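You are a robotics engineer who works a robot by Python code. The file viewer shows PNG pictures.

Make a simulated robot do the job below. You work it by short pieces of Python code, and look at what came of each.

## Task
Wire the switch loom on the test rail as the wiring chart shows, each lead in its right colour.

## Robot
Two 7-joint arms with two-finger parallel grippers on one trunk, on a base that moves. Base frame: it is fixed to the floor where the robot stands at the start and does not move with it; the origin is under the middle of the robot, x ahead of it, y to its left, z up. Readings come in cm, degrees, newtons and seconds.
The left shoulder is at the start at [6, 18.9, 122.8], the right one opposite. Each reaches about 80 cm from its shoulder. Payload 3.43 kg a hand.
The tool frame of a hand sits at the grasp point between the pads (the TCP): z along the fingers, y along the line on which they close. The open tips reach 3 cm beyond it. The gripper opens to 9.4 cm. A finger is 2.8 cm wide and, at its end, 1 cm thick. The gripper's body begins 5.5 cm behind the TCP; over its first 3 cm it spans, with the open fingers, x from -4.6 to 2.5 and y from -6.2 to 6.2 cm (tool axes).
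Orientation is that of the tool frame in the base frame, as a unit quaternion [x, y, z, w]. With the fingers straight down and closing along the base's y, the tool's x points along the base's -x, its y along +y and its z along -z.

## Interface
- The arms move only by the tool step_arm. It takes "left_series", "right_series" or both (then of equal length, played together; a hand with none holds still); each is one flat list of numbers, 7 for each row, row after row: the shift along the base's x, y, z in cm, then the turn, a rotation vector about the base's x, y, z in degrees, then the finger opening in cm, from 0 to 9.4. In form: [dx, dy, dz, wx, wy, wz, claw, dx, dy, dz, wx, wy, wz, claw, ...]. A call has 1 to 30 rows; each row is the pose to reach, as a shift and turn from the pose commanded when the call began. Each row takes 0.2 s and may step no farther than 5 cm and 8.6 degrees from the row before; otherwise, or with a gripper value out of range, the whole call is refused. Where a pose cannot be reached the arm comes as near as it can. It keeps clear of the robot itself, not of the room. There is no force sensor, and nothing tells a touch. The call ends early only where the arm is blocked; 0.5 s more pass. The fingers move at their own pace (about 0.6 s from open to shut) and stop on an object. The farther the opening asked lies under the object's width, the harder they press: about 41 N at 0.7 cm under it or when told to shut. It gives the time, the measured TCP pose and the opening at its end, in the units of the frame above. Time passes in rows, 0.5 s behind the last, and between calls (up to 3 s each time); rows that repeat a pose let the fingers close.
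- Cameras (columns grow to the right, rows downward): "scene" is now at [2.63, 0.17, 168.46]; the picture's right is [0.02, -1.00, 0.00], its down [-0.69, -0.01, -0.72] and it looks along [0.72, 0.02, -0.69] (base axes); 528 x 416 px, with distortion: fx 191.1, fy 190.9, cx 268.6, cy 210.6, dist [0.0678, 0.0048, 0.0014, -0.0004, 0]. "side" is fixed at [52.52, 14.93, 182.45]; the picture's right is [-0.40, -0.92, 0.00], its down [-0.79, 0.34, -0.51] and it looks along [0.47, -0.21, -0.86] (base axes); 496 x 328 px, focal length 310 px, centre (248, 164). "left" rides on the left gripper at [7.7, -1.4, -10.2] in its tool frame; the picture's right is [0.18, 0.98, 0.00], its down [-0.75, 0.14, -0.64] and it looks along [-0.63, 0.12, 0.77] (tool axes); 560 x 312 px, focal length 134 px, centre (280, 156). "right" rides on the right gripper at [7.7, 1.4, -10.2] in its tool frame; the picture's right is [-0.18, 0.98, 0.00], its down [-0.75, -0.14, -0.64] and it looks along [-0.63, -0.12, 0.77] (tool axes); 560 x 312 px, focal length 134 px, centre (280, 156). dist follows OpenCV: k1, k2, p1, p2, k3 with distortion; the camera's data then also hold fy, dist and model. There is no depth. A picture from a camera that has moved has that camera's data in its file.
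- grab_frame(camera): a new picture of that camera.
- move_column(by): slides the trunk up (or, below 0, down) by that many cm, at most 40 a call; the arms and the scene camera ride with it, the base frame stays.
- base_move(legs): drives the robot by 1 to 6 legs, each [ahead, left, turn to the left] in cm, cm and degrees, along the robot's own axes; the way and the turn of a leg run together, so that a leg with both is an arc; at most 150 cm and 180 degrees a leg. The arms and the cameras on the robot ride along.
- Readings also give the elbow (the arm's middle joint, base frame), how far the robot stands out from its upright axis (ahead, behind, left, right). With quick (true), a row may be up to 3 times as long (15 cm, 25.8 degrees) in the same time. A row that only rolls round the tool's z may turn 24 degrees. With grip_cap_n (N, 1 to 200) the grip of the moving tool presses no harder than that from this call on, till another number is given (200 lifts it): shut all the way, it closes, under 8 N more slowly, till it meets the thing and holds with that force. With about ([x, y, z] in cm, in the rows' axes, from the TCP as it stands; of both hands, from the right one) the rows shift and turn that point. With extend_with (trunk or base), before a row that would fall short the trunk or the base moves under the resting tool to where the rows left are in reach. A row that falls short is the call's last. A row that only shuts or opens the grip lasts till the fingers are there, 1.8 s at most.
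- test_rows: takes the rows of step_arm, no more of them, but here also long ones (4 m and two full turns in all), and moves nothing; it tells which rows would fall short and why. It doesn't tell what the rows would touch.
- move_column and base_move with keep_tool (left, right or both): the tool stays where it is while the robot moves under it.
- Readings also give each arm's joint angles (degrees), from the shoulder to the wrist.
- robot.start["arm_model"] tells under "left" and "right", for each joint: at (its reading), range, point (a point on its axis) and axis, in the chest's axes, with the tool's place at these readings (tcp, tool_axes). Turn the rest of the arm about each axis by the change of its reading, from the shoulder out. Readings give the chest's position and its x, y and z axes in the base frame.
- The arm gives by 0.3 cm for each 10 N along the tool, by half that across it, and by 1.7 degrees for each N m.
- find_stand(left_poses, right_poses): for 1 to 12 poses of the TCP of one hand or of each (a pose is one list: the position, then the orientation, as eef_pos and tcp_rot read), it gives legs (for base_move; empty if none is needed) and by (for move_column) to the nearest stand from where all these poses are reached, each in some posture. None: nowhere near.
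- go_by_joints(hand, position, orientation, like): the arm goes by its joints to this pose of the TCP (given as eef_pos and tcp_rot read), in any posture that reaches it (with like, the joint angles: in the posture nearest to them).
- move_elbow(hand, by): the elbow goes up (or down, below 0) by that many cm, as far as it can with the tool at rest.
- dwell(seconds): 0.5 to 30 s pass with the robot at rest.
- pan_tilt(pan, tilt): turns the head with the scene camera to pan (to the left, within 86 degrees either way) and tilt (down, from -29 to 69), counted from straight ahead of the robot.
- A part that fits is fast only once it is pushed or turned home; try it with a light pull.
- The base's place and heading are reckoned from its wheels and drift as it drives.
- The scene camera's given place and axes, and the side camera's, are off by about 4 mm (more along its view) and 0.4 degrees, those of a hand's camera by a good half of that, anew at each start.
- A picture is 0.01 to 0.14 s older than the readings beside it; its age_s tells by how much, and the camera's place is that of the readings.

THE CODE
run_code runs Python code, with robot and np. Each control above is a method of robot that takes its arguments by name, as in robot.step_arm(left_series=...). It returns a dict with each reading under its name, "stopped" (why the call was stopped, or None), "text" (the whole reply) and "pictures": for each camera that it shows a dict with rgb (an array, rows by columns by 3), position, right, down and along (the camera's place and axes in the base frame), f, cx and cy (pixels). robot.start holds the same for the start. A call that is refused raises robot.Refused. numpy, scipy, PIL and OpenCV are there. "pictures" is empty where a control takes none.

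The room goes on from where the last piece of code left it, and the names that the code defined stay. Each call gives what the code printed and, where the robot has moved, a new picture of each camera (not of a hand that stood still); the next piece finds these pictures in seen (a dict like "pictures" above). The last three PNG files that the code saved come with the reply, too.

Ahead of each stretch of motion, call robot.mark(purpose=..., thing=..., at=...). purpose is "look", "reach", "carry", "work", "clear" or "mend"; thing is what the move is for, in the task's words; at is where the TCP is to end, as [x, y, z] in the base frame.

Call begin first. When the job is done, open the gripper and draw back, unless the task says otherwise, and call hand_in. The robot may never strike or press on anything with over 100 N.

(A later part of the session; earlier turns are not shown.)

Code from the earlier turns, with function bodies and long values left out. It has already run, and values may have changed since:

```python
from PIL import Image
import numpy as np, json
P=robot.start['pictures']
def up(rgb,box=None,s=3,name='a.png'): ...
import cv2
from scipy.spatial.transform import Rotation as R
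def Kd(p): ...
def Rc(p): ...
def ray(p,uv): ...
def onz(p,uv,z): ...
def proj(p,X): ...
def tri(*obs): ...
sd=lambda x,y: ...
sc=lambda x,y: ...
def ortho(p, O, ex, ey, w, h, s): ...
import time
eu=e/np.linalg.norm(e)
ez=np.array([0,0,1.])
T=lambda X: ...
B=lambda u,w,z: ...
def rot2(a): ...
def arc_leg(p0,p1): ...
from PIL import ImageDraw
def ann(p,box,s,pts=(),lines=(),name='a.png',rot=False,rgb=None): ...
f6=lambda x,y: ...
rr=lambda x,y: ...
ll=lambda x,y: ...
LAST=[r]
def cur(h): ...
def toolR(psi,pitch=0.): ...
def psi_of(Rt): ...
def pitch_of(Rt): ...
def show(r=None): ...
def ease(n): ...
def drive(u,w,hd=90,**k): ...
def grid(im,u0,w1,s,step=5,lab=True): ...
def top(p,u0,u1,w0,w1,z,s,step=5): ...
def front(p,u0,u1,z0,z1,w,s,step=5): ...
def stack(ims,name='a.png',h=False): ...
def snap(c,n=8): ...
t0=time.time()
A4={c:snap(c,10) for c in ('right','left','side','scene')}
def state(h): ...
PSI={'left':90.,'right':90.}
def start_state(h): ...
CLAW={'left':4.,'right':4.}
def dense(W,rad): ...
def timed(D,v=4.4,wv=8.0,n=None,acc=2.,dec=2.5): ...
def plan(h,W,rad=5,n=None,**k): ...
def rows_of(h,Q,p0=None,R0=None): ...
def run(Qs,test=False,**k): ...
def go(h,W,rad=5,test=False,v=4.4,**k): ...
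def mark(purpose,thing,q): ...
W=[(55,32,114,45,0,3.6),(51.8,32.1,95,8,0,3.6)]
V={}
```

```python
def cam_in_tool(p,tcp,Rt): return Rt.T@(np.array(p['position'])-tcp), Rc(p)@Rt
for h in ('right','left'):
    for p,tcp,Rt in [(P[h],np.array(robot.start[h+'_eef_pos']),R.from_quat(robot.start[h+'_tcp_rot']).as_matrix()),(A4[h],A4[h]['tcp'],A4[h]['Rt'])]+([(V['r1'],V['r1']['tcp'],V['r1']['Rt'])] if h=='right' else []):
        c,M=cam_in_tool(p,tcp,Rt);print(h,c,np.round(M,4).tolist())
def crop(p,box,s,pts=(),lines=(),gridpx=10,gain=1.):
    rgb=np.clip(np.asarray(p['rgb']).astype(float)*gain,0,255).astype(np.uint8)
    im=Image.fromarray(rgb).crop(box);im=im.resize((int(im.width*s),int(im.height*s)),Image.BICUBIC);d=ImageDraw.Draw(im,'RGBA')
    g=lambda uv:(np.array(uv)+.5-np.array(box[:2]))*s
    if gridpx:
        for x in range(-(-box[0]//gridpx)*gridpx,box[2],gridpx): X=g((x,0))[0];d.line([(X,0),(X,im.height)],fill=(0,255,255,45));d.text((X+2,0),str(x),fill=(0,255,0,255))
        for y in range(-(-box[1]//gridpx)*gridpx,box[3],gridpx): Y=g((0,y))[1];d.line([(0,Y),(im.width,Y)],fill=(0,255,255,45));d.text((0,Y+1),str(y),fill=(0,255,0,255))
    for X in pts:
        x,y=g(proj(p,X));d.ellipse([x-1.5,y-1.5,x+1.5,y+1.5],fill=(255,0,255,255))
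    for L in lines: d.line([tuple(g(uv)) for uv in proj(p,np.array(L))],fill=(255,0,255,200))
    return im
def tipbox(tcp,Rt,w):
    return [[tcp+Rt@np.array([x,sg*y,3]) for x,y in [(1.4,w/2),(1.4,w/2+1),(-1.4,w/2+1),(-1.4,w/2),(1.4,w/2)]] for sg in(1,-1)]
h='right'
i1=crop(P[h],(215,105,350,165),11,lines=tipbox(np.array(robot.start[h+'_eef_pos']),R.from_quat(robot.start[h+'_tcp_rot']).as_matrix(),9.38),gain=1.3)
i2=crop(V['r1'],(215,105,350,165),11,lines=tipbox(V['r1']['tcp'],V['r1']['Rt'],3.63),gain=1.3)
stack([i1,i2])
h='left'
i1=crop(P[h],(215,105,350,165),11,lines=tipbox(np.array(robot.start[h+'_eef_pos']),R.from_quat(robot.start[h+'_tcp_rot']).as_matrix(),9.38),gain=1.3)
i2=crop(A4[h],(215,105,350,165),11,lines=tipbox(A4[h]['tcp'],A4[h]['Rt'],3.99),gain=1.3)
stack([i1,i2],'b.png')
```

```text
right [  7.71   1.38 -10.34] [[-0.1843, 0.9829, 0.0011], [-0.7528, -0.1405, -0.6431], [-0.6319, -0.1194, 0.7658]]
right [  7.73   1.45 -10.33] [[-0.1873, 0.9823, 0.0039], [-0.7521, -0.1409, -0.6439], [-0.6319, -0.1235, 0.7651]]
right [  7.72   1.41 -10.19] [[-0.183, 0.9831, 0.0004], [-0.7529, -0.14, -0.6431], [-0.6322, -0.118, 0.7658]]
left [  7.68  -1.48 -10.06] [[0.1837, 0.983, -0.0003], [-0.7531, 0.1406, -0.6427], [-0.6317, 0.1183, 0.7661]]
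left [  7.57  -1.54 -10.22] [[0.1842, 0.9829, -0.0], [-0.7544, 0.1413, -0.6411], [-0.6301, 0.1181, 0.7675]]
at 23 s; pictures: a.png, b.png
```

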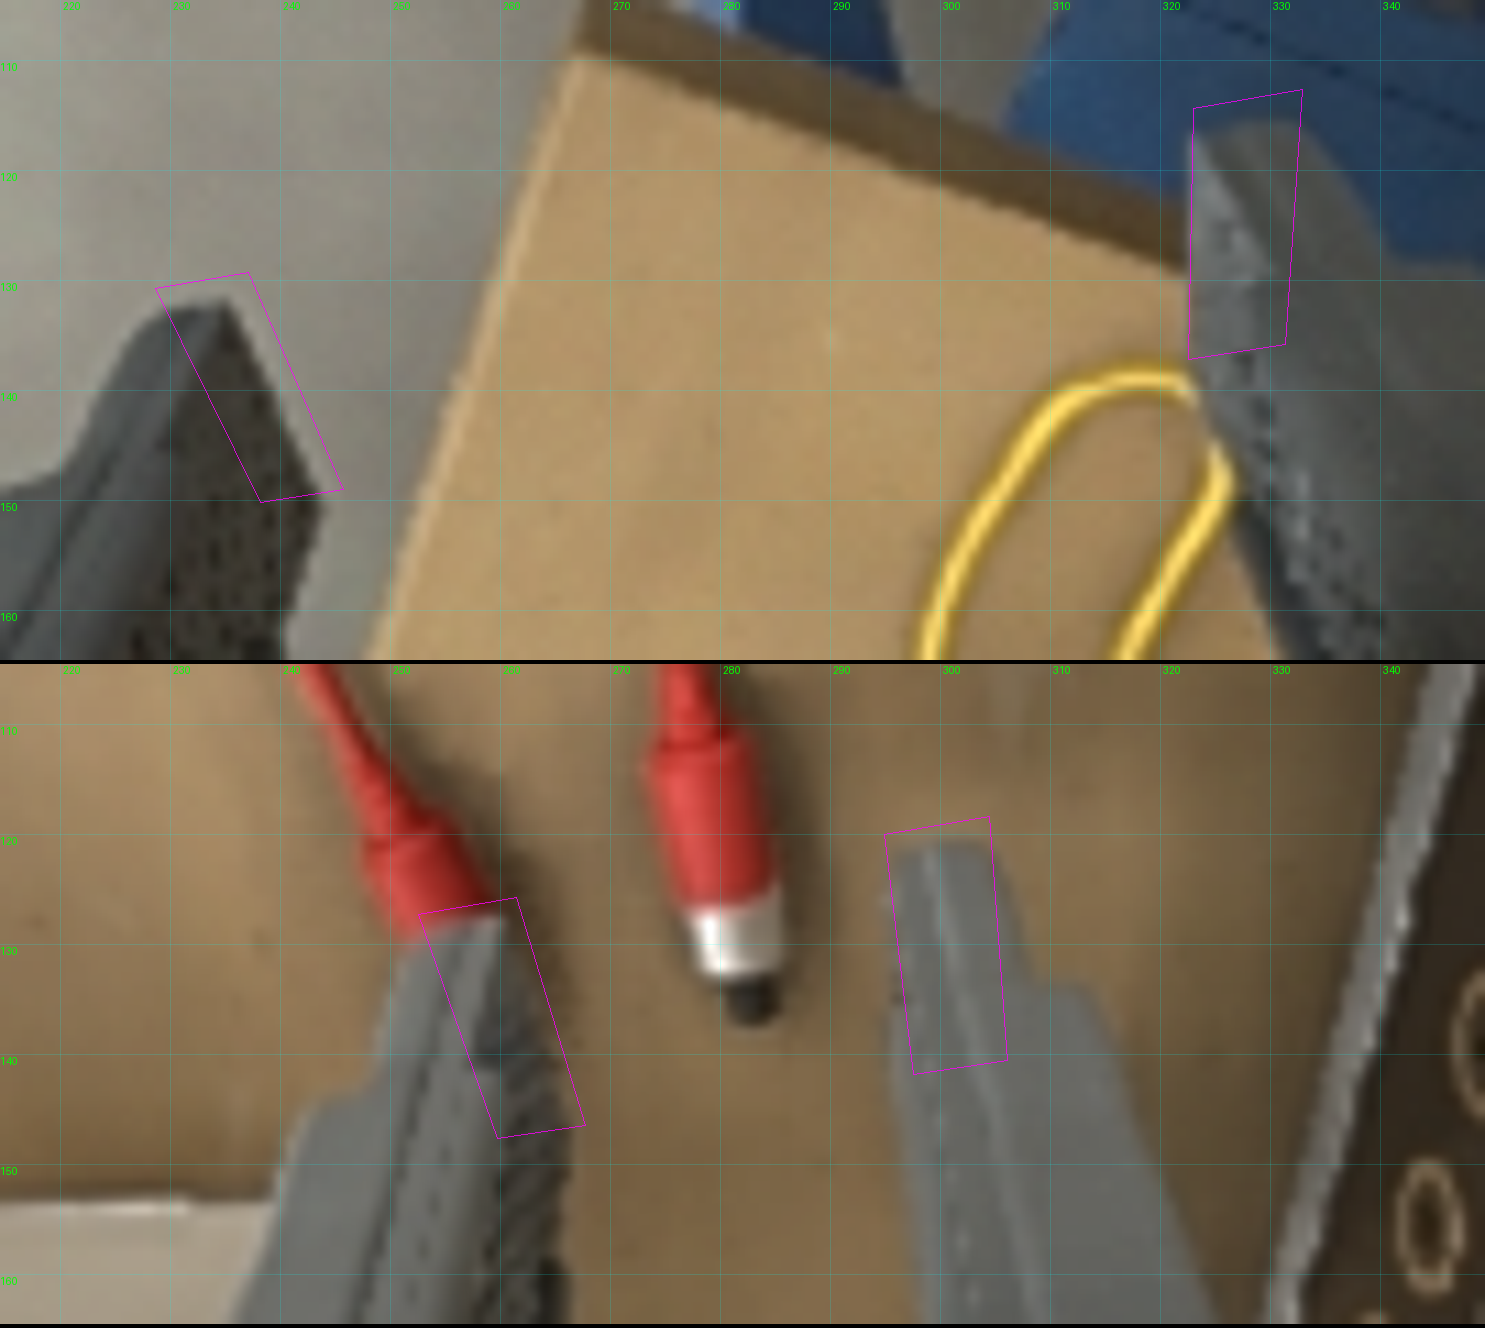

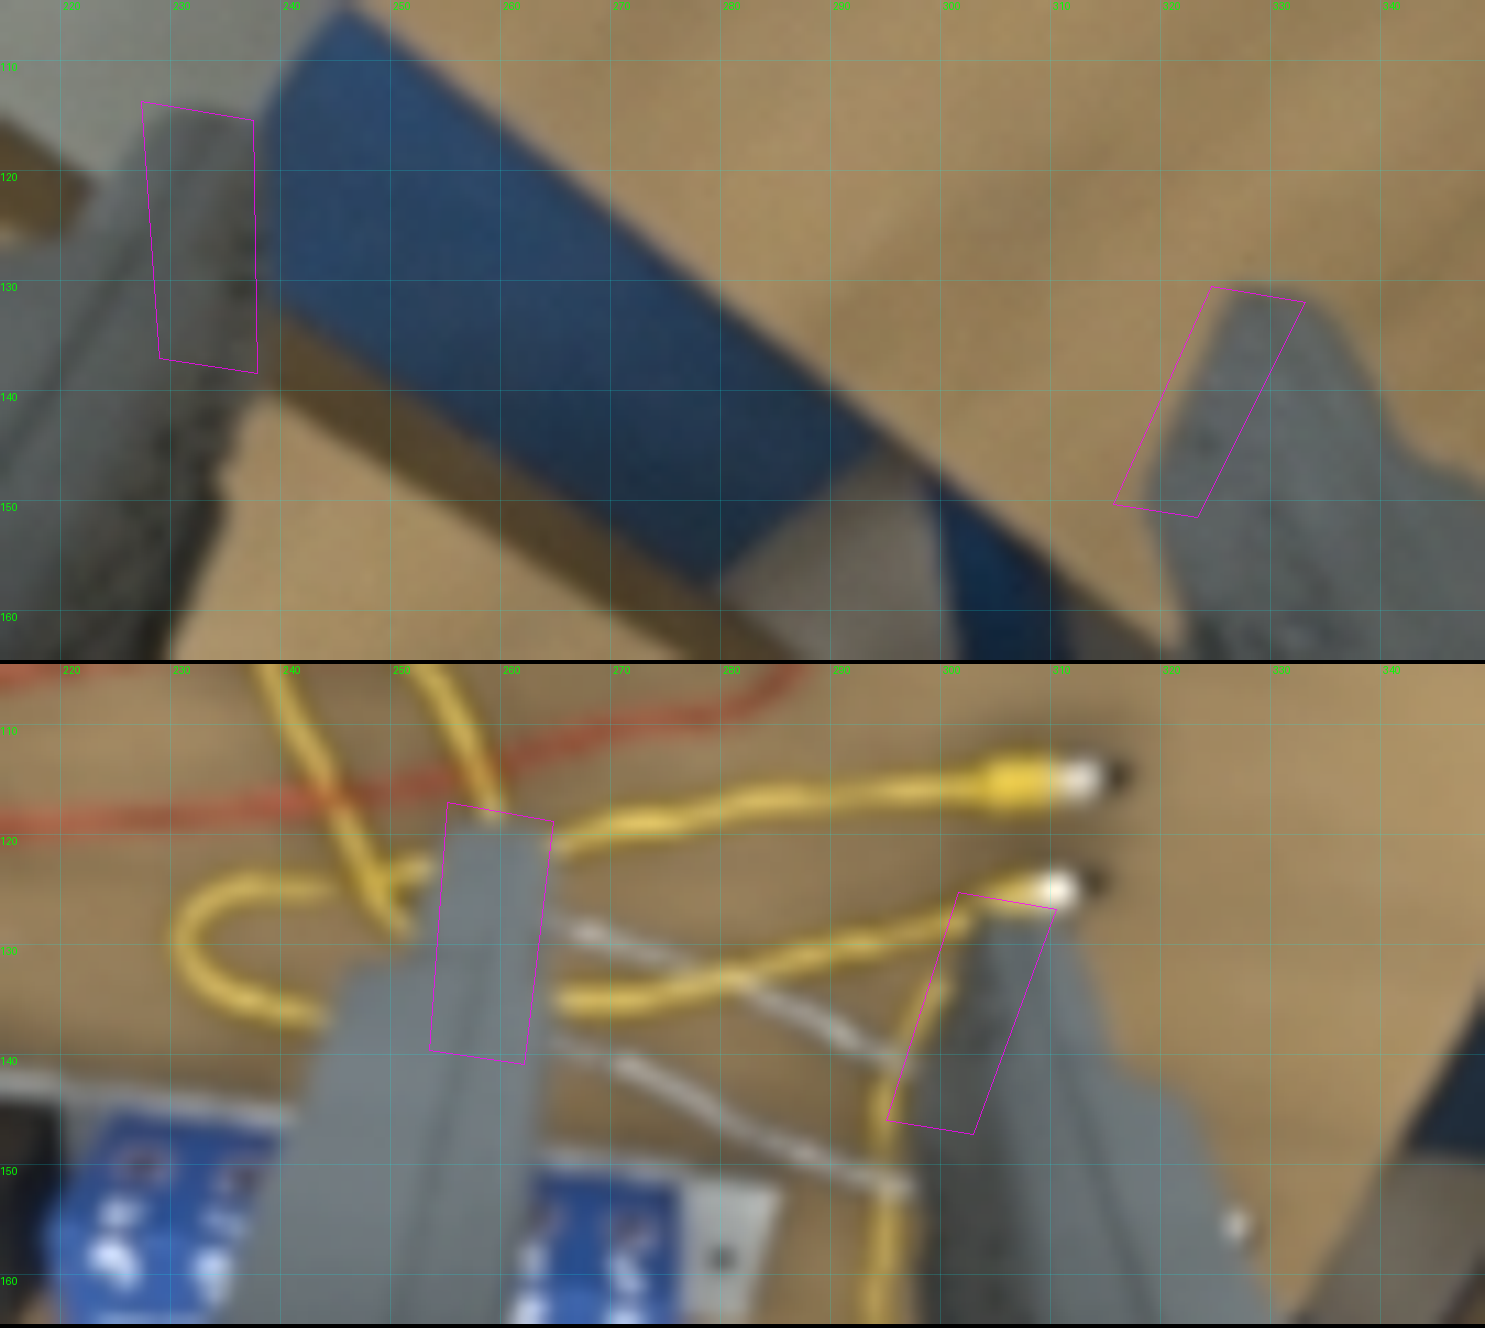

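```python
def grasp(h,u,w,z,psi,op=3.0,via=None):
    s=start_state(h)
    W=(via or [(u,w,(s[2]+z)/2-0.5,psi,0,op)])+[(u,w,z,psi,0,op)]
    Q=plan(h,W,2,v=3.0)
    q=Q[-1].copy();c=q.copy();c[5]=0
    Q=np.vstack([Q,q,c]);print(len(Q),'rows')
    return run({h:Q})
mark('reach','red lead, first plug',(52.5,31.97,88.1))
grasp('right',52.5,31.97,88.1,7.3)
V['r2']=snap('right')
stack([crop(V['r2'],(235,95,325,185),10,gain=1.2)])
```

```text
7 rows
left [ 29.78  15.32 119.82] psi 89.9 pitch -0.2 roll 0.1 w 3.99 q [11.5, 0.0, 13.0, 134.4, -0.3, 32.8, -11.3] elbow [ 33.38  -1.93 161.39]
right [52.58 31.92 88.27] psi 7.4 pitch 0.2 roll -0.1 w 1.33 q [-26.4, 71.9, 18.8, 65.0, -0.2, 24.4, 109.0] elbow [ 58.9   19.11 131.94]
t 24.9 base [ 53.84 -14.79 130.68] hd 90.0 stopped None ["right joints allow a turn about the tool's z of: [60.0, -280.0]"]
at 27 s; pictures: scene, right, side, a.png
```

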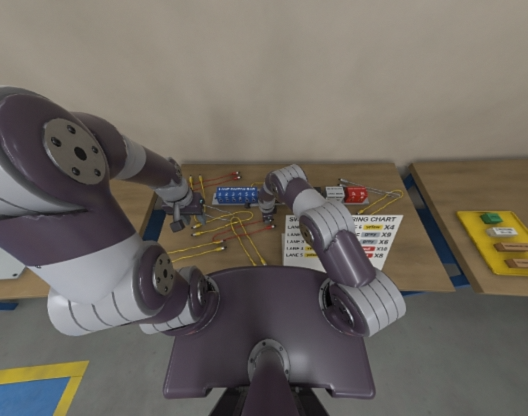

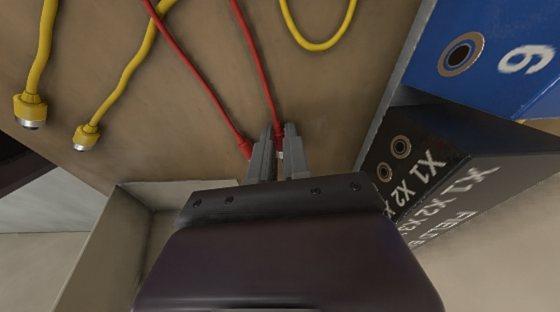

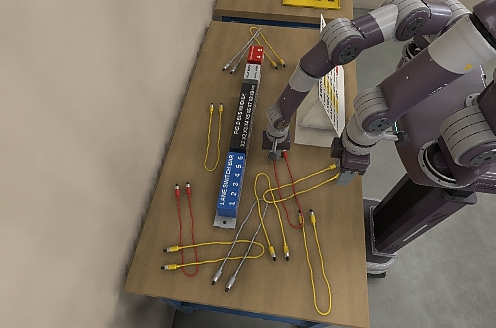

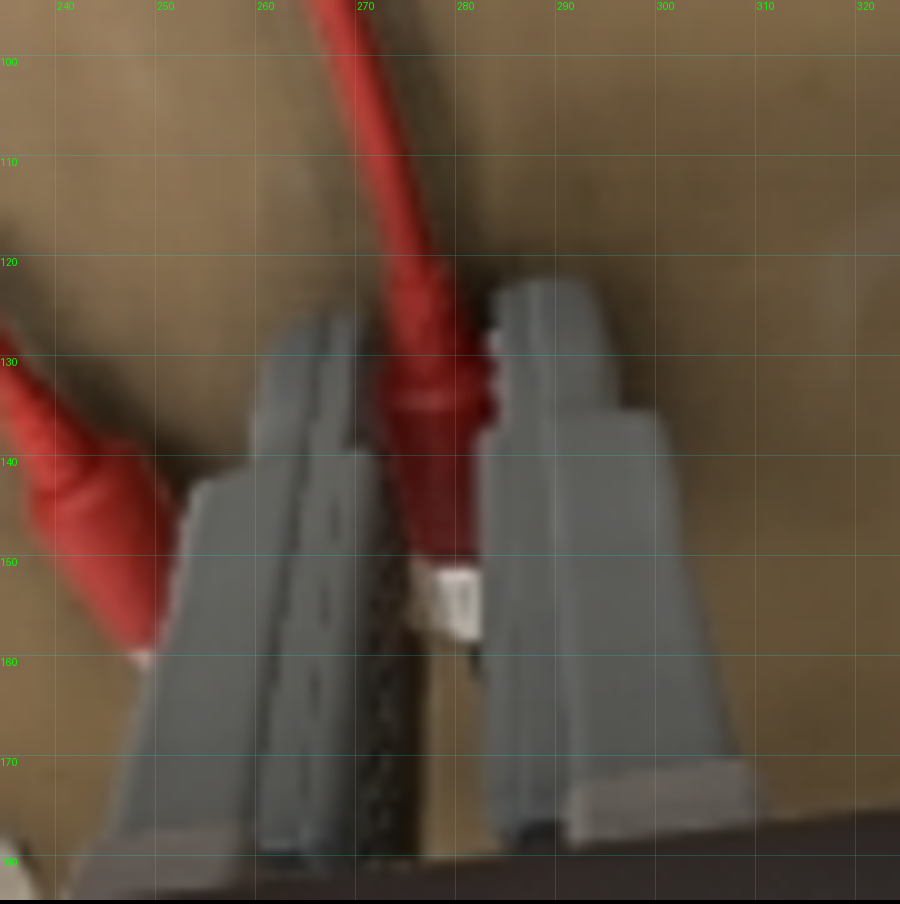

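```python
stack([crop(V['r2'],(425,20,505,90),10,gridpx=0,gain=1.3),crop(V['r2'],(360,120,440,190),10,gridpx=0,gain=2)],h=True)
stack([front(p,42,58,84,93,42.2,70,1) for p in (V['r2'],V['r1'])],'b.png')
```

```text
at 27 s; pictures: a.png, b.png
```

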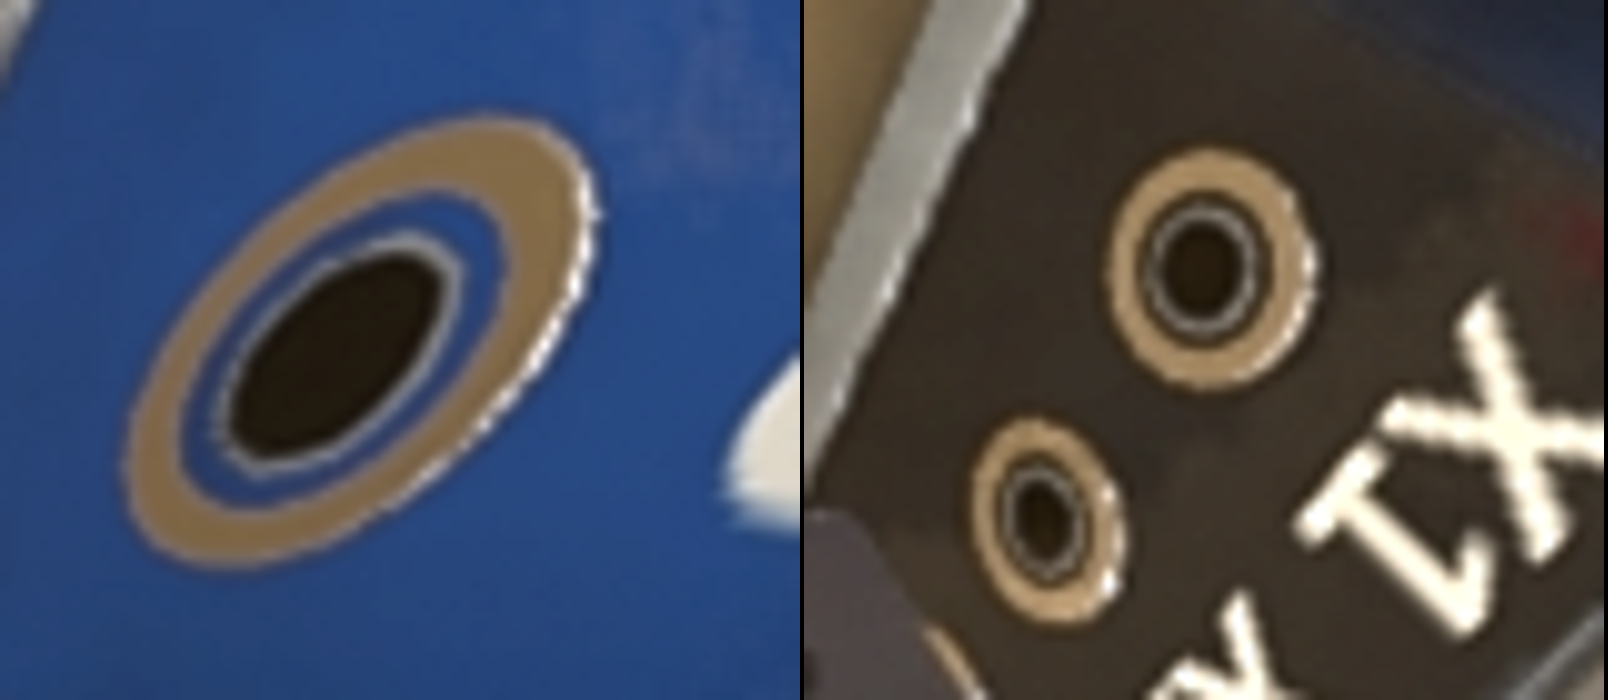

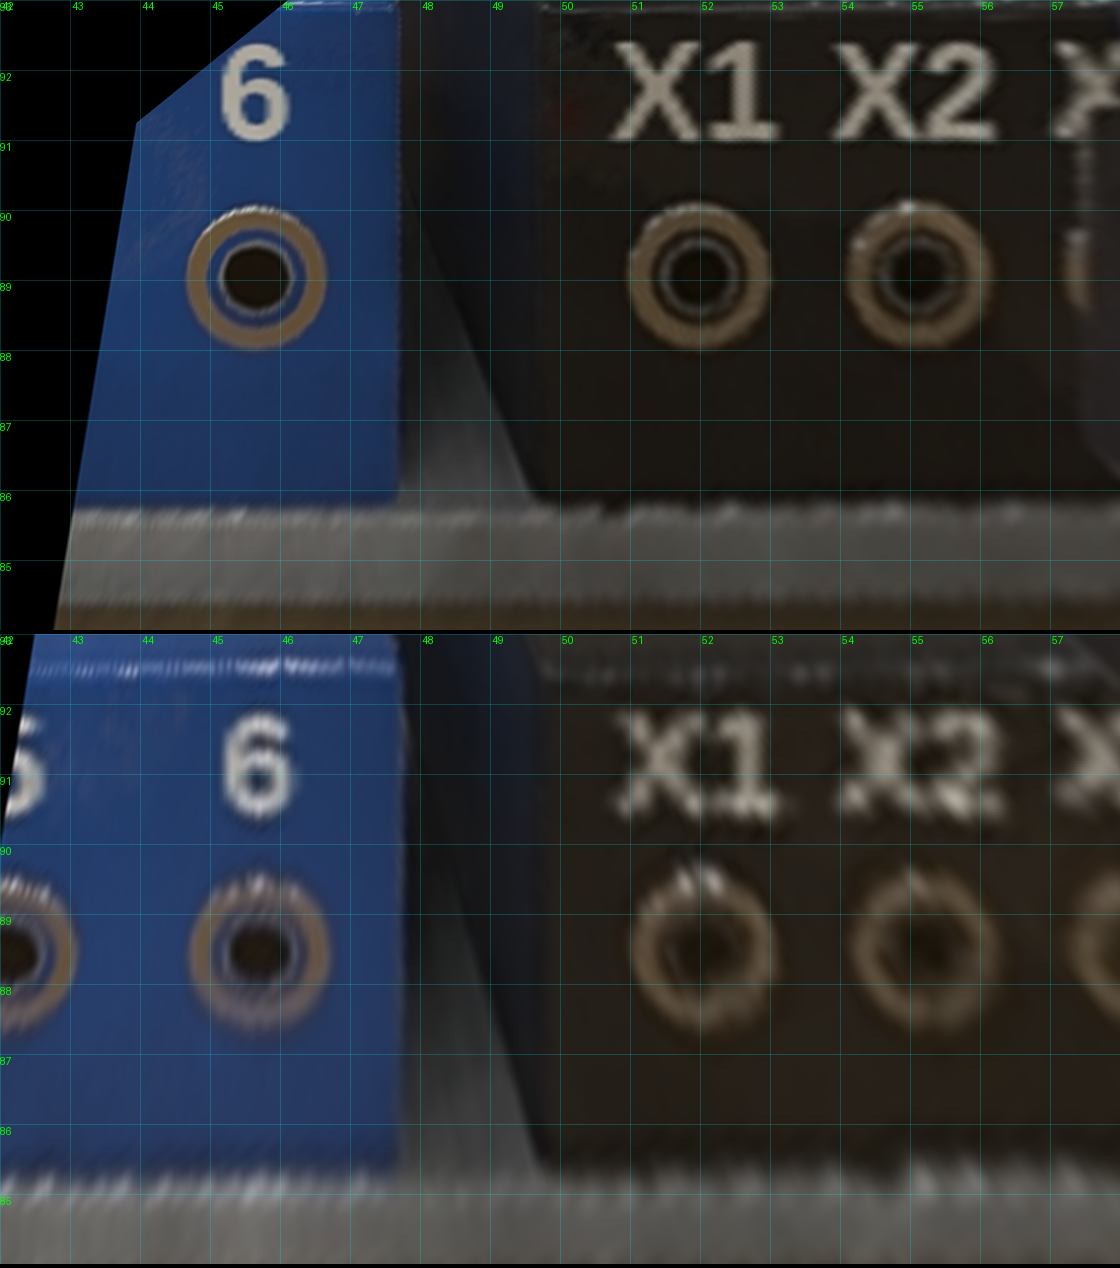

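```python
from scipy.optimize import minimize, least_squares
from scipy.ndimage import map_coordinates, gaussian_filter
def sample(p,X):
    uv=proj(p,X.reshape(-1,3));im=np.asarray(p['rgb']).astype(float)
    return np.stack([map_coordinates(im[...,c],[uv[:,1],uv[:,0]],order=1,mode='nearest') for c in range(3)],-1).reshape(X.shape[:-1]+(3,))
def ringfit(p,u,z,w,ang=(0,360),search=.5):
    rr=np.arange(0.1,1.3,0.04);th=np.radians(np.linspace(ang[0],ang[1],48,endpoint=False))
    off=rr[:,None,None]*(np.cos(th)[None,:,None]*eu+np.sin(th)[None,:,None]*ez)
    def cost(x):
        S=sample(p,B(x[0],w,x[1])+off)
        F=np.stack([S[...,0]-S[...,2],0.4*np.minimum(S.mean(-1),np.percentile(S.mean(-1),93))],-1)
        m=np.median(F,1,keepdims=True)
        res=np.sqrt(((F-m)**2).sum(-1)+4).mean();sig=np.sqrt(((F-np.median(F,(0,1)))**2).sum(-1)+4).mean()
        return res/sig
    g=np.arange(-search,search+.01,.125);best=min(((cost((u+a,z+b)),u+a,z+b) for a in g for b in g))
    o=minimize(cost,best[1:],method='Nelder-Mead',options=dict(xatol=.003,fatol=1e-5,initial_simplex=np.array(best[1:])+np.array([[0,0],[.06,0],[0,.06]])))
    return o.x,o.fun
names=['L1','L2','L3','L4','L5','L6']+['X%d'%i for i in range(1,11)]+['GAUGE','MARK','A','B']
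U0=dict(zip(names,[45.6-3.5*i for i in range(5,-1,-1)]+[51.6+3.05*i for i in range(10)]+[85.3,89.3,95.8,100.2]))
OBS={}
def obs(key,p,ns,w=41.4,z=89.8,du=0,search=.5,**k):
    for n in ns:
        x,c=ringfit(p,U0[n]+du,z,w,search=search,**k);OBS[key,n]=(p,proj(p,B(x[0],w,x[1])));print(key,n,x,'%.2f'%c)
obs('r1',V['r1'],['L6','X1','X2','X3']);obs('r2',V['r2'],['L6','X1','X2']);obs('r0',A4['right'],['L1','L2','L3','L4','L5','L6','X1','X2','GAUGE','MARK'],z=90.2)
for n in ['L6','X1','X2']:
    X,e=tri(OBS['r1',n],OBS['r2',n]);print(n,T(X),e)
    X,e=tri(OBS['r1',n],OBS['r2',n],OBS['r0',n]);print(n,T(X),e)
print(T(V['r1']['position']),T(V['r2']['position']),T(V['r1']['tcp']),T(V['r2']['tcp']))
```

```text
r1 L6 [45.57 89.83] 0.28
r1 X1 [51.39 89.86] 0.43
r1 X2 [54.3  89.87] 0.43
r1 X3 [57.19 89.88] 0.48
r2 L6 [45.57 89.79] 0.13
r2 X1 [51.39 89.81] 0.27
r2 X2 [54.27 89.82] 0.32
r0 L1 [27.97 90.91] 0.75
r0 L2 [32.4 90.1] 0.43
r0 L3 [35.79 90.06] 0.47
r0 L4 [39.08 90.09] 0.51
r0 L5 [42.49 90.16] 0.46
r0 L6 [45.8  90.24] 0.49
r0 X1 [51.76 90.12] 0.64
r0 X2 [54.76 90.13] 0.75
r0 GAUGE [85.   90.38] 0.38
r0 MARK [88.86 90.58] 0.37
L6 [45.58 41.45 89.74] [0.0, 0.0]
L6 [45.58 41.62 89.61] [0.08, 0.02, 0.1]
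X1 [51.44 41.47 89.74] [0.0, 0.0]
X1 [51.59 41.68 89.51] [0.07, 0.03, 0.04]
X2 [54.39 41.5  89.72] [0.01, 0.01]
X2 [54.62 41.72 89.46] [0.07, 0.04, 0.03]
[ 44.    32.52 105.09] [44.58 32.27 98.45] [51.88 32.16 94.93] [52.58 31.92 88.27]
at 27 s; pictures: none, as the robot has not moved
```

```python
for i in range(10): U0['X%d'%(i+1)]=51.45+2.94*i
mark('carry','red lead to X10',(77.9,39,92))
go('right',[(52.8,32.1,94.5,8),(66,35,97,55),(77.9,35.2,94,90)],5)
V['r3']=snap('right')
stack([front(V['r3'],64,104,84,95,41.5,36,1),crop(V['r3'],(200,95,360,195),9,gain=1.5)])
```

```text
14 rows
left [ 29.95  15.34 119.84] psi 89.9 pitch -0.2 roll 0.1 w 3.99 q [11.5, -0.1, 13.0, 134.4, -0.3, 32.8, -11.4] elbow [ 33.38  -1.93 161.39]
right [77.73 35.13 94.01] psi 89.9 pitch -0.0 roll 0.2 w 1.34 q [6.7, 59.5, 21.9, 74.2, 0.2, 24.4, -7.0] elbow [ 76.07  20.88 137.88]
t 31.4 base [ 53.84 -14.79 130.76] hd 90.0 stopped None ["right joints allow a turn about the tool's z of: [180.0, -160.0]"]
at 31 s; pictures: scene, right, side, a.png
```

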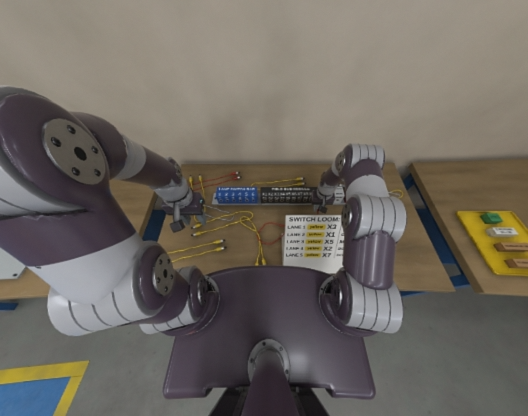

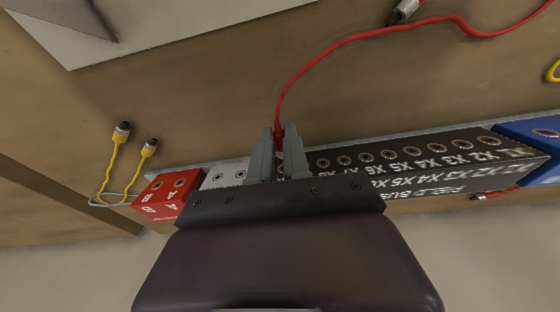

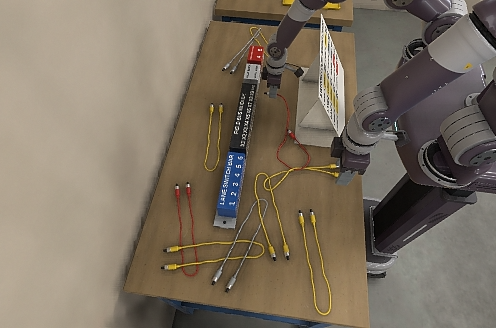

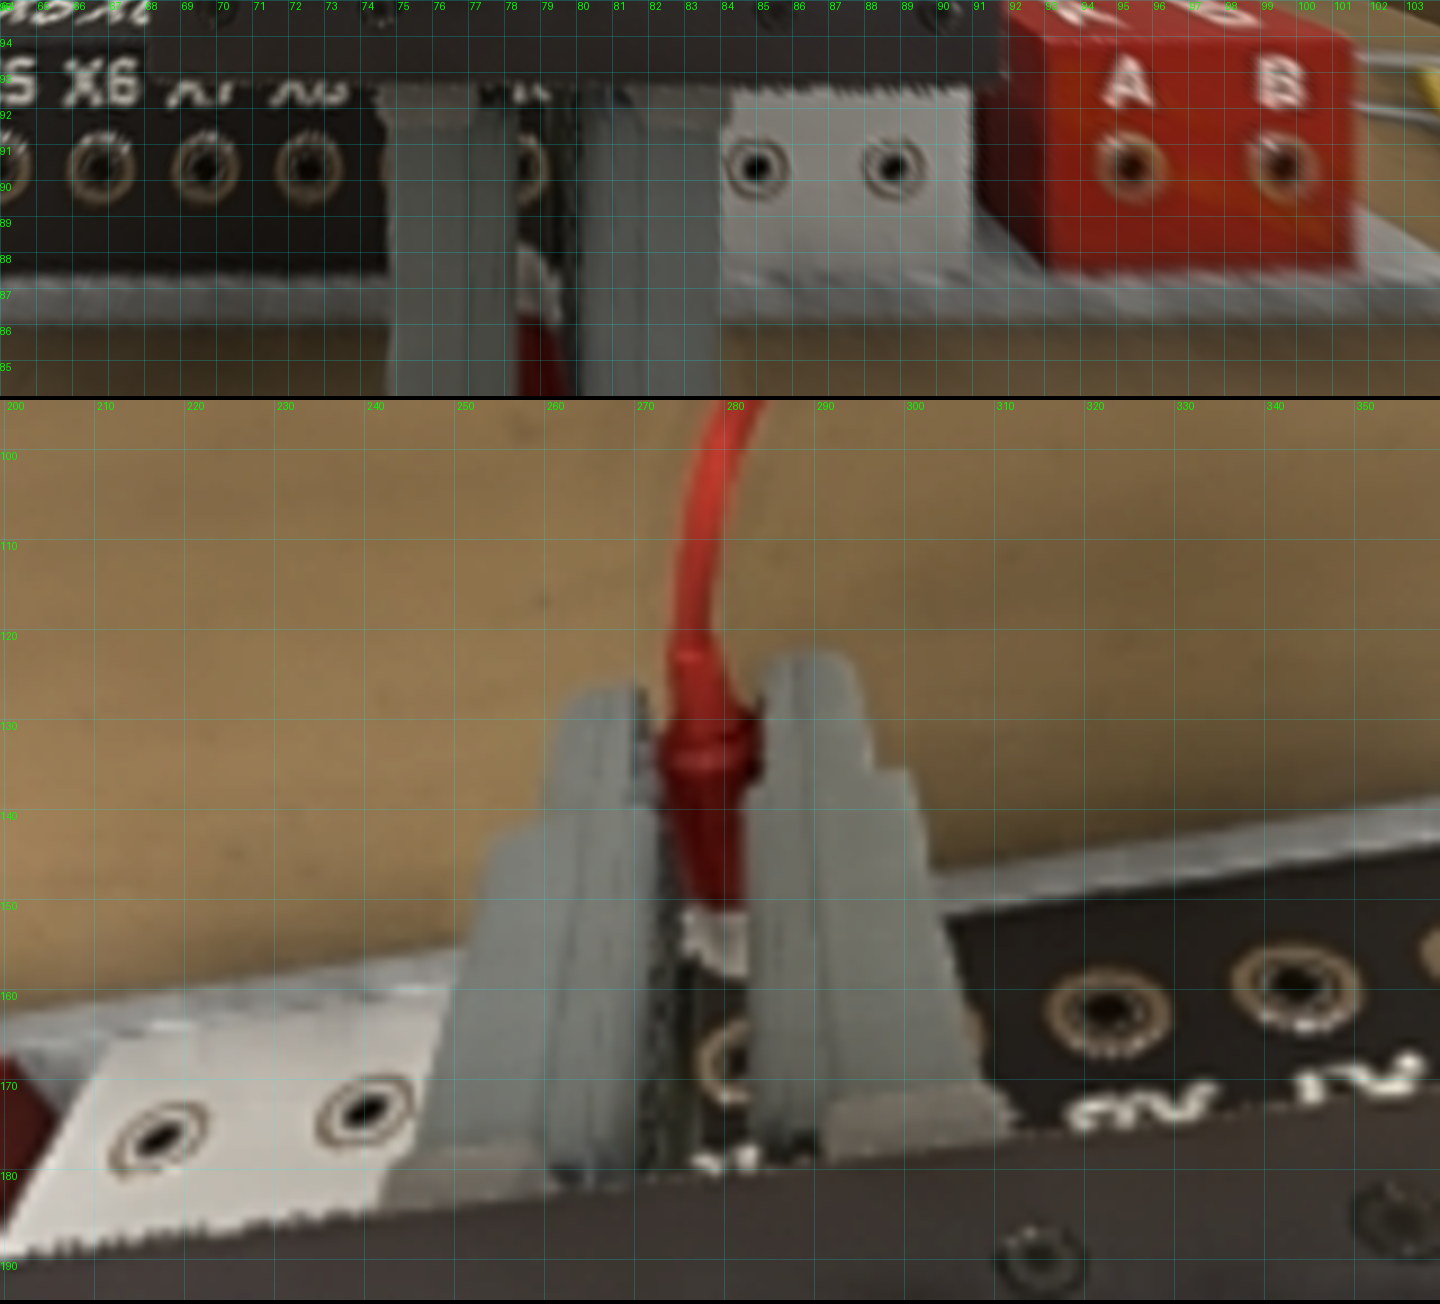

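```python
U0.update(X10=78.3,X9=75.4,X8=72.55,X7=69.65,X6=66.75,X5=63.85,X4=60.9,X3=58,X2=55.1,X1=52.2,GAUGE=85.0,MARK=88.8,A=95.4,B=99.6)
obs('r3',V['r3'],['X1','X2','X3','X4','X5','X6','X7','X8','GAUGE','MARK','A','B'],w=41.5,z=90.35)
OBS.pop(('r0','L1'));OBS.pop(('r0','X2'))
STAND={'r0':0,'r1':0,'r2':0,'r3':0}
def corr(p,m,n=np.zeros(6)):
    # m: mount error in camera axes (t cm, rotvec deg); n: view noise
    M=Rc(p);x=m+n;q=dict(p);q['position']=np.array(p['position'])+M.T@x[:3]
    M2=R.from_rotvec(x[3:],degrees=True).as_matrix().T@M
    q['right'],q['down'],q['along']=M2;return q
def pj(p,X):
    c=(np.atleast_2d(X)-p['position'])@Rc(p).T;return p['f']*c[:,:2]/c[:,2:]+[p['cx'],p['cy']]
def layout(g):
    L1,pl,X1,px,G,pg,A_,pa=g
    return dict(zip(names,[L1+pl*i for i in range(6)]+[X1+px*i for i in range(10)]+[G,G+pg,A_,A_+pa]))
def BA(keys,verbose=True,sp=.04,sr=.08):
    cams=sorted({OBS[k][0]['cam'] for k in OBS if k[0] in keys});st=sorted({STAND[k] for k in keys})
    x0=np.r_[28.6,3.4,51.6,2.95,85,3.9,95.5,4.3, 41.5,0,89.9, np.zeros(6*len(cams)+6*len(keys)+3*(len(st)-1))]
    def unpack(x):
        m={c:x[11+6*i:17+6*i] for i,c in enumerate(cams)};o=11+6*len(cams)
        n={k:x[o+6*i:o+6+6*i] for i,k in enumerate(keys)};o+=6*len(keys)
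        s={st[0]:np.zeros(3)};s.update({k:x[o+3*i:o+3+3*i] for i,k in enumerate(st[1:])})
        return layout(x[:8]),m,n,s
    def pos(x,u,s): return B(u+s[0],x[8]+s[1]+(x[9]+s[2])/100*(u-65),x[10])
    def res(x):
        U,m,n,s=unpack(x);out=[]
        for k in keys:
            it=[(nm,v) for (kk,nm),v in OBS.items() if kk==k];p=it[0][1][0];q=corr(p,m[p['cam']],n[k])
            X=np.array([pos(x,U[nm],s[STAND[k]]) for nm,v in it]);uv=np.array([v[1] for nm,v in it])
            sc_=p['f']/((X-q['position'])@q['along'])
            out+=list(((pj(q,X)-uv)/np.hypot(.25,.02*sc_)[:,None]).ravel());out+=list(n[k]/np.r_[[sp]*3,[sr]*3])
        for c in cams: out+=list(m[c]/np.r_[[.2]*3,[.3]*3])
        out+=list((x[:8]-x0[:8])/2)
        return np.array(out)
    o=least_squares(res,x0,loss='soft_l1');x=o.x;U,m,n,s=unpack(x);sd_=np.sqrt(np.diag(np.linalg.inv(o.jac.T@o.jac)))
    if verbose:
        print('rms',np.sqrt((o.fun**2).mean()),'layout',np.round(x[:8],3).tolist(),'w,slope,z',x[8:11],sd_[8:11])
        for i,c in enumerate(cams): print(c,m[c],sd_[11+6*i:17+6*i])
        if verbose>1:
            for k in keys: print(k,n[k])
        print(s)
    return x,U,m,n,s,(lambda nm,stand:T(pos(x,U[nm],s[stand])))
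x,U,m,n,s_,sock=BA(['r0','r1','r2','r3'],2)
print(sock('X10',0))
for k in('r1','r2','r3'):
    print(k,cam_in_tool(V[k],V[k]['tcp'],V[k]['Rt'])[0])
```

```text
r3 X1 [52.19 90.28] 0.45
r3 X2 [55.13 90.3 ] 0.46
r3 X3 [58.05 90.3 ] 0.43
r3 X4 [60.97 90.3 ] 0.41
r3 X5 [63.89 90.31] 0.42
r3 X6 [66.79 90.31] 0.43
r3 X7 [69.69 90.32] 0.41
r3 X8 [72.58 90.32] 0.38
r3 GAUGE [85.01 90.32] 0.29
r3 MARK [88.8  90.33] 0.26
r3 A [95.37 90.34] 0.27
r3 B [99.63 90.41] 0.30
rms 0.43277665423336514 layout [28.604, 3.369, 51.312, 2.992, 85.252, 3.998, 96.194, 4.592] w,slope,z [41.85  1.63 89.72] [0.07 0.64 0.23]
right [ 0.11 -0.06 -0.06 -0.19  0.18 -0.55] [0.12 0.17 0.18 0.16 0.2  0.31]
r0 [ 0.01  0.    0.   -0.01  0.05  0.  ]
r1 [ 0.01  0.01 -0.02 -0.01  0.03  0.  ]
r2 [-0.01  0.01 -0.   -0.01 -0.    0.01]
r3 [-0.01 -0.03  0.02  0.03 -0.07 -0.04]
{0: array([0., 0., 0.])}
[78.24 42.07 89.72]
r1 [  7.72   1.41 -10.19]
r2 [  7.84   1.38 -10.22]
r3 [  7.51   1.56 -10.41]
at 31 s; pictures: none, as the robot has not moved
```

```python
pl=snap('left',4)
print(T(pl['position']),T(A4['left']['position']),np.round(Rc(pl)-Rc(A4['left']),4).tolist())
print(T(pl['tcp']),T(A4['left']['tcp']))
print(cv2.phaseCorrelate(cv2.cvtColor(pl['rgb'],cv2.COLOR_RGB2GRAY)[0:100,300:560].astype(np.float32),cv2.cvtColor(A4['left']['rgb'],cv2.COLOR_RGB2GRAY)[0:100,300:560].astype(np.float32)))
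CM={'right':(np.array([7.7,1.4,-10.2]),np.array([[-0.184,0.983,0],[-0.7535,-0.141,-0.642],[-0.631,-0.118,0.7666]])),'left':(np.array([7.7,-1.4,-10.2]),np.array([[0.184,0.983,0],[-0.7535,0.141,-0.642],[-0.631,0.118,0.7666]]))}
for h in CM:
    u_,_,v_=np.linalg.svd(CM[h][1]);CM[h]=(CM[h][0],u_@v_)
def tcp_from_cam(p):
    c,M=CM[p['cam']];Rt=Rc(p).T@M;Rt=R.from_matrix(Rt);return np.array(p['position'])-Rt.apply(c),Rt
for p in (A4['right'],V['r1'],V['r2'],V['r3']):
    t,Rt=tcp_from_cam(p);R2=R.from_matrix(p['Rt']);print(T(t),T(p['tcp']),'%.2f %.2f | %.2f %.2f'%(psi_of(Rt),pitch_of(Rt),psi_of(R2),pitch_of(R2)))
sd5=snap('side');stack([top(sd5,20,100,5,50,85.8,16),top(V['r3'],40,110,15,45,85.8,18)])
```

```text
[ 31.24   7.69 130.14] [ 31.38   7.79 130.07] [[0.0001, 0.0004, 0.0006], [0.0004, -0.0008, 0.0006], [0.0001, 0.0006, 0.0005]]
[ 29.95  15.34 119.84] [ 29.83  15.33 119.83]
((-0.022975377918299955, -0.09683993333877794), 0.9323326995284469)
[ 63.99  27.41 120.75] [ 63.97  27.42 120.6 ] 89.69 -0.11 | 89.88 -0.20
[51.87 32.17 94.93] [51.88 32.16 94.93] 7.97 0.23 | 7.92 0.16
[52.44 31.88 88.28] [52.58 31.92 88.27] 7.53 0.23 | 7.45 0.25
[77.58 35.31 94.21] [77.73 35.13 94.01] 89.92 -0.10 | 89.88 -0.04
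at 31 s; pictures: a.png
```

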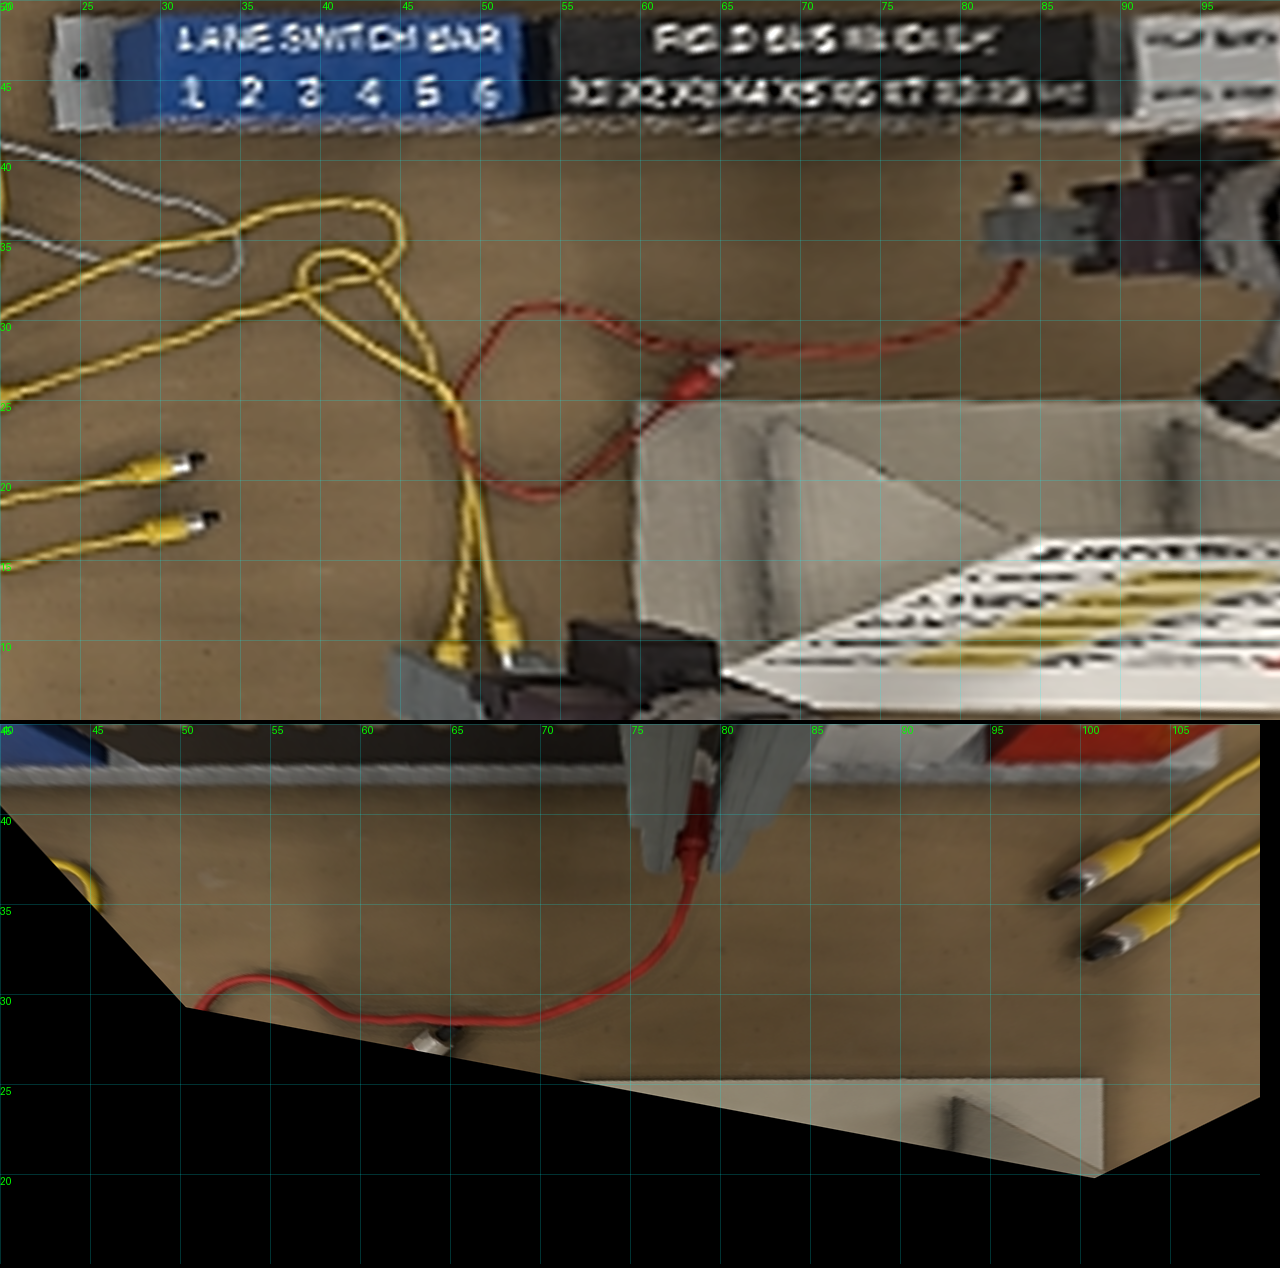

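```python
def layout(g):
    L1,X1,G,A_=g
    return dict(zip(names,[L1+3.4*i for i in range(6)]+[X1+3.0*i for i in range(10)]+[G,G+4.0,A_,A_+4.6]))
def avgcam(p):
    # fuse camera reading with TCP reading
    c,M=CM[p['cam']];t1,R1=tcp_from_cam(p);Rm=R.concatenate([R1,R.from_matrix(p['Rt'])]).mean(weights=[2,1]);t=(t1+p['tcp'])/2
    q=dict(p);q['position']=t+Rm.apply(c);q['right'],q['down'],q['along']=M@Rm.as_matrix().T;q['cx']=279.5;q['cy']=155.5;return q
def BA(keys,verbose=True,sp=.065,sr=.08):
    cams=sorted({OBS[k][0]['cam'] for k in OBS if k[0] in keys});st=sorted({STAND[k] for k in keys})
    x0=np.r_[28.6,51.3,85.2,96.2, 41.8,0,89.7, np.zeros(6*len(cams)+6*len(keys)+3*(len(st)-1))]
    IT={k:[(nm,v) for (kk,nm),v in OBS.items() if kk==k] for k in keys};PC={k:avgcam(IT[k][0][1][0]) for k in keys}
    def unpack(x):
        m={c:x[7+6*i:13+6*i] for i,c in enumerate(cams)};o=7+6*len(cams)
        n={k:x[o+6*i:o+6+6*i] for i,k in enumerate(keys)};o+=6*len(keys)
        s={st[0]:np.zeros(3)};s.update({k:x[o+3*i:o+3+3*i] for i,k in enumerate(st[1:])})
        return layout(x[:4]),m,n,s
    def pos(x,u,s): return B(u+s[0],x[4]+s[1]+(x[5]+s[2])/100*(u-65),x[6])
    def res(x):
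        U,m,n,s=unpack(x);out=[]
        for k in keys:
            it=IT[k];p=PC[k];q=corr(p,m[p['cam']],n[k])
            X=np.array([pos(x,U[nm],s[STAND[k]]) for nm,v in it]);uv=np.array([v[1] for nm,v in it])
            sc_=p['f']/((X-q['position'])@q['along'])
            out+=list(((pj(q,X)-uv)/np.hypot(.15,.012*sc_)[:,None]).ravel());out+=list(n[k]/np.r_[[sp]*3,[sr]*3])
        for c in cams: out+=list(m[c]/np.r_[[.17]*3,[.22]*3])
        out+=list((x[:4]-x0[:4])/2)
        return np.array(out)
    o=least_squares(res,x0,loss='soft_l1');x=o.x;U,m,n,s=unpack(x);sd_=np.sqrt(np.diag(np.linalg.inv(o.jac.T@o.jac)))
    if verbose:
        print('rms',np.sqrt((o.fun**2).mean()),'layout',np.round(x[:4],3).tolist(),'w,slope,z',x[4:7],sd_[4:7])
        for i,c in enumerate(cams): print(c,m[c],sd_[7+6*i:13+6*i])
        if verbose>1:
            for k in keys: print(k,n[k])
        print(s)
    CC={k:corr(PC[k],m[PC[k]['cam']],n[k]) for k in keys}
    return x,U,m,CC,(lambda nm,stand:T(pos(x,U[nm],s[stand])))
x,U,m,CC,sock=BA(['r0','r1','r2','r3'],2)
for k in ('r1','r2','r3'): print(k,'cam',T(CC[k]['position']))
w0=lambda u:x[4]+x[5]/100*(u-65)
stack([front(CC['r2'],46,54,83,94,w0(50),50,1),front(CC['r1'],46,54,83,94,w0(50),50,1),front(CC['r3'],60,68,83,94,w0(64),50,1)],h=True)
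import matplotlib;matplotlib.use('Agg');import matplotlib.pyplot as plt
plt.figure(figsize=(12,6))
for k,(ua,ub) in dict(r1=(43,47),r2=(45,47),r3=(62,70)).items():
    zs=np.arange(83,88,.02);us=np.arange(ua,ub,.1)
    S=sample(CC[k],np.array([[B(u,w0(u),z) for u in us] for z in zs])).mean(1)
    plt.plot(zs,S[:,0]-S[:,2],label=k+' R-B');plt.plot(zs,S.mean(1),'--',label=k)
plt.legend();plt.grid();plt.xticks(np.arange(83,88,.2));plt.savefig('b.png');plt.close()
```

```text
rms 0.45792482934226936 layout [28.465, 51.444, 85.432, 96.371] w,slope,z [41.79  0.78 89.54] [0.08 0.46 0.25]
right [ 0.01 -0.16 -0.12 -0.03 -0.12 -0.19] [0.09 0.18 0.19 0.13 0.16 0.21]
r0 [-0.01  0.02 -0.03 -0.01  0.01  0.01]
r1 [ 0.03  0.04 -0.03 -0.02  0.03  0.01]
r2 [-0.02 -0.02 -0.01  0.01 -0.01 -0.  ]
r3 [-0.   -0.07  0.08  0.02 -0.04 -0.04]
{0: array([0., 0., 0.])}
r1 cam [ 43.84  32.58 105.13]
r2 cam [44.44 32.3  98.42]
r3 cam [ 76.22  27.35 104.22]
Traceback (most recent call last):
  File "code23", line 42, in <module>
    import matplotlib;matplotlib.use('Agg');import matplotlib.pyplot as plt
    ^^^^^^^^^^^^^^^^^
ModuleNotFoundError: No module named 'matplotlib'
at 31 s; pictures: a.png
```

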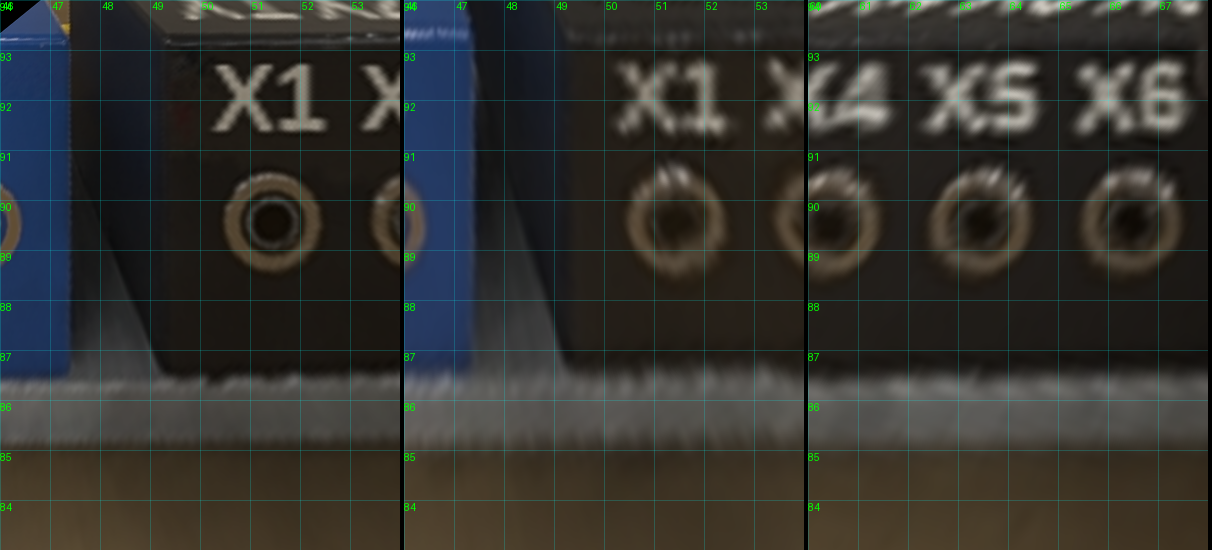

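```python
for k,(ua,ub) in dict(r1=(43,50),r2=(45,50),r3=(60,70)).items():
    zs=np.arange(84,87.5,.01);us=np.arange(ua,ub,.1)
    S=sample(CC[k],np.array([[B(u,w0(u),z) for u in us] for z in zs])).mean(1)
    b=S[:,2];g=np.gradient(gaussian_filter(b,8));i=np.argmax(g[:170]);L=S[:,0];g2=np.gradient(gaussian_filter(L,8));j=170+np.argmin(g2[170:])
    c=T(CC[k]['position']);print(k,'foot',zs[i],'top',zs[j],'slope',(c[2]-zs[i])/(w0(50)-c[1]))
def plug_lines(tip,d,prof=((0,.42),(1.0,.42),(1.0,.72),(2.1,.72),(2.1,.77),(4.4,.77))):
    d=np.array(d)/np.linalg.norm(d);a=np.cross(ez,d);a/=np.linalg.norm(a);b=np.cross(d,a);th=np.linspace(0,2*np.pi,33)
    return [np.array([tip-d*s+r_*(np.cos(t)*a+np.sin(t)*b) for t in th]) for s,r_ in prof]
dvec=lambda psi,pitch=0:-toolR(psi,pitch).as_matrix()[:,0]
tip=B(55.95,32.45,85.9)
stack([crop(CC[k],bx,16,lines=plug_lines(tip,dvec(7.3)),gridpx=0,gain=1.3) for k,bx in (('r1',(260,95,305,150)),('r2',(258,115,303,170)))],h=True)
```

```text
r1 foot 85.21000000000062 top 86.5300000000013 slope 2.1893831767173073
r2 foot 85.1800000000006 top 86.43000000000124 slope 1.412464076897947
r3 foot 85.1700000000006 top 86.46000000000126 slope 1.3290463945577808
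at 31 s; pictures: a.png
```

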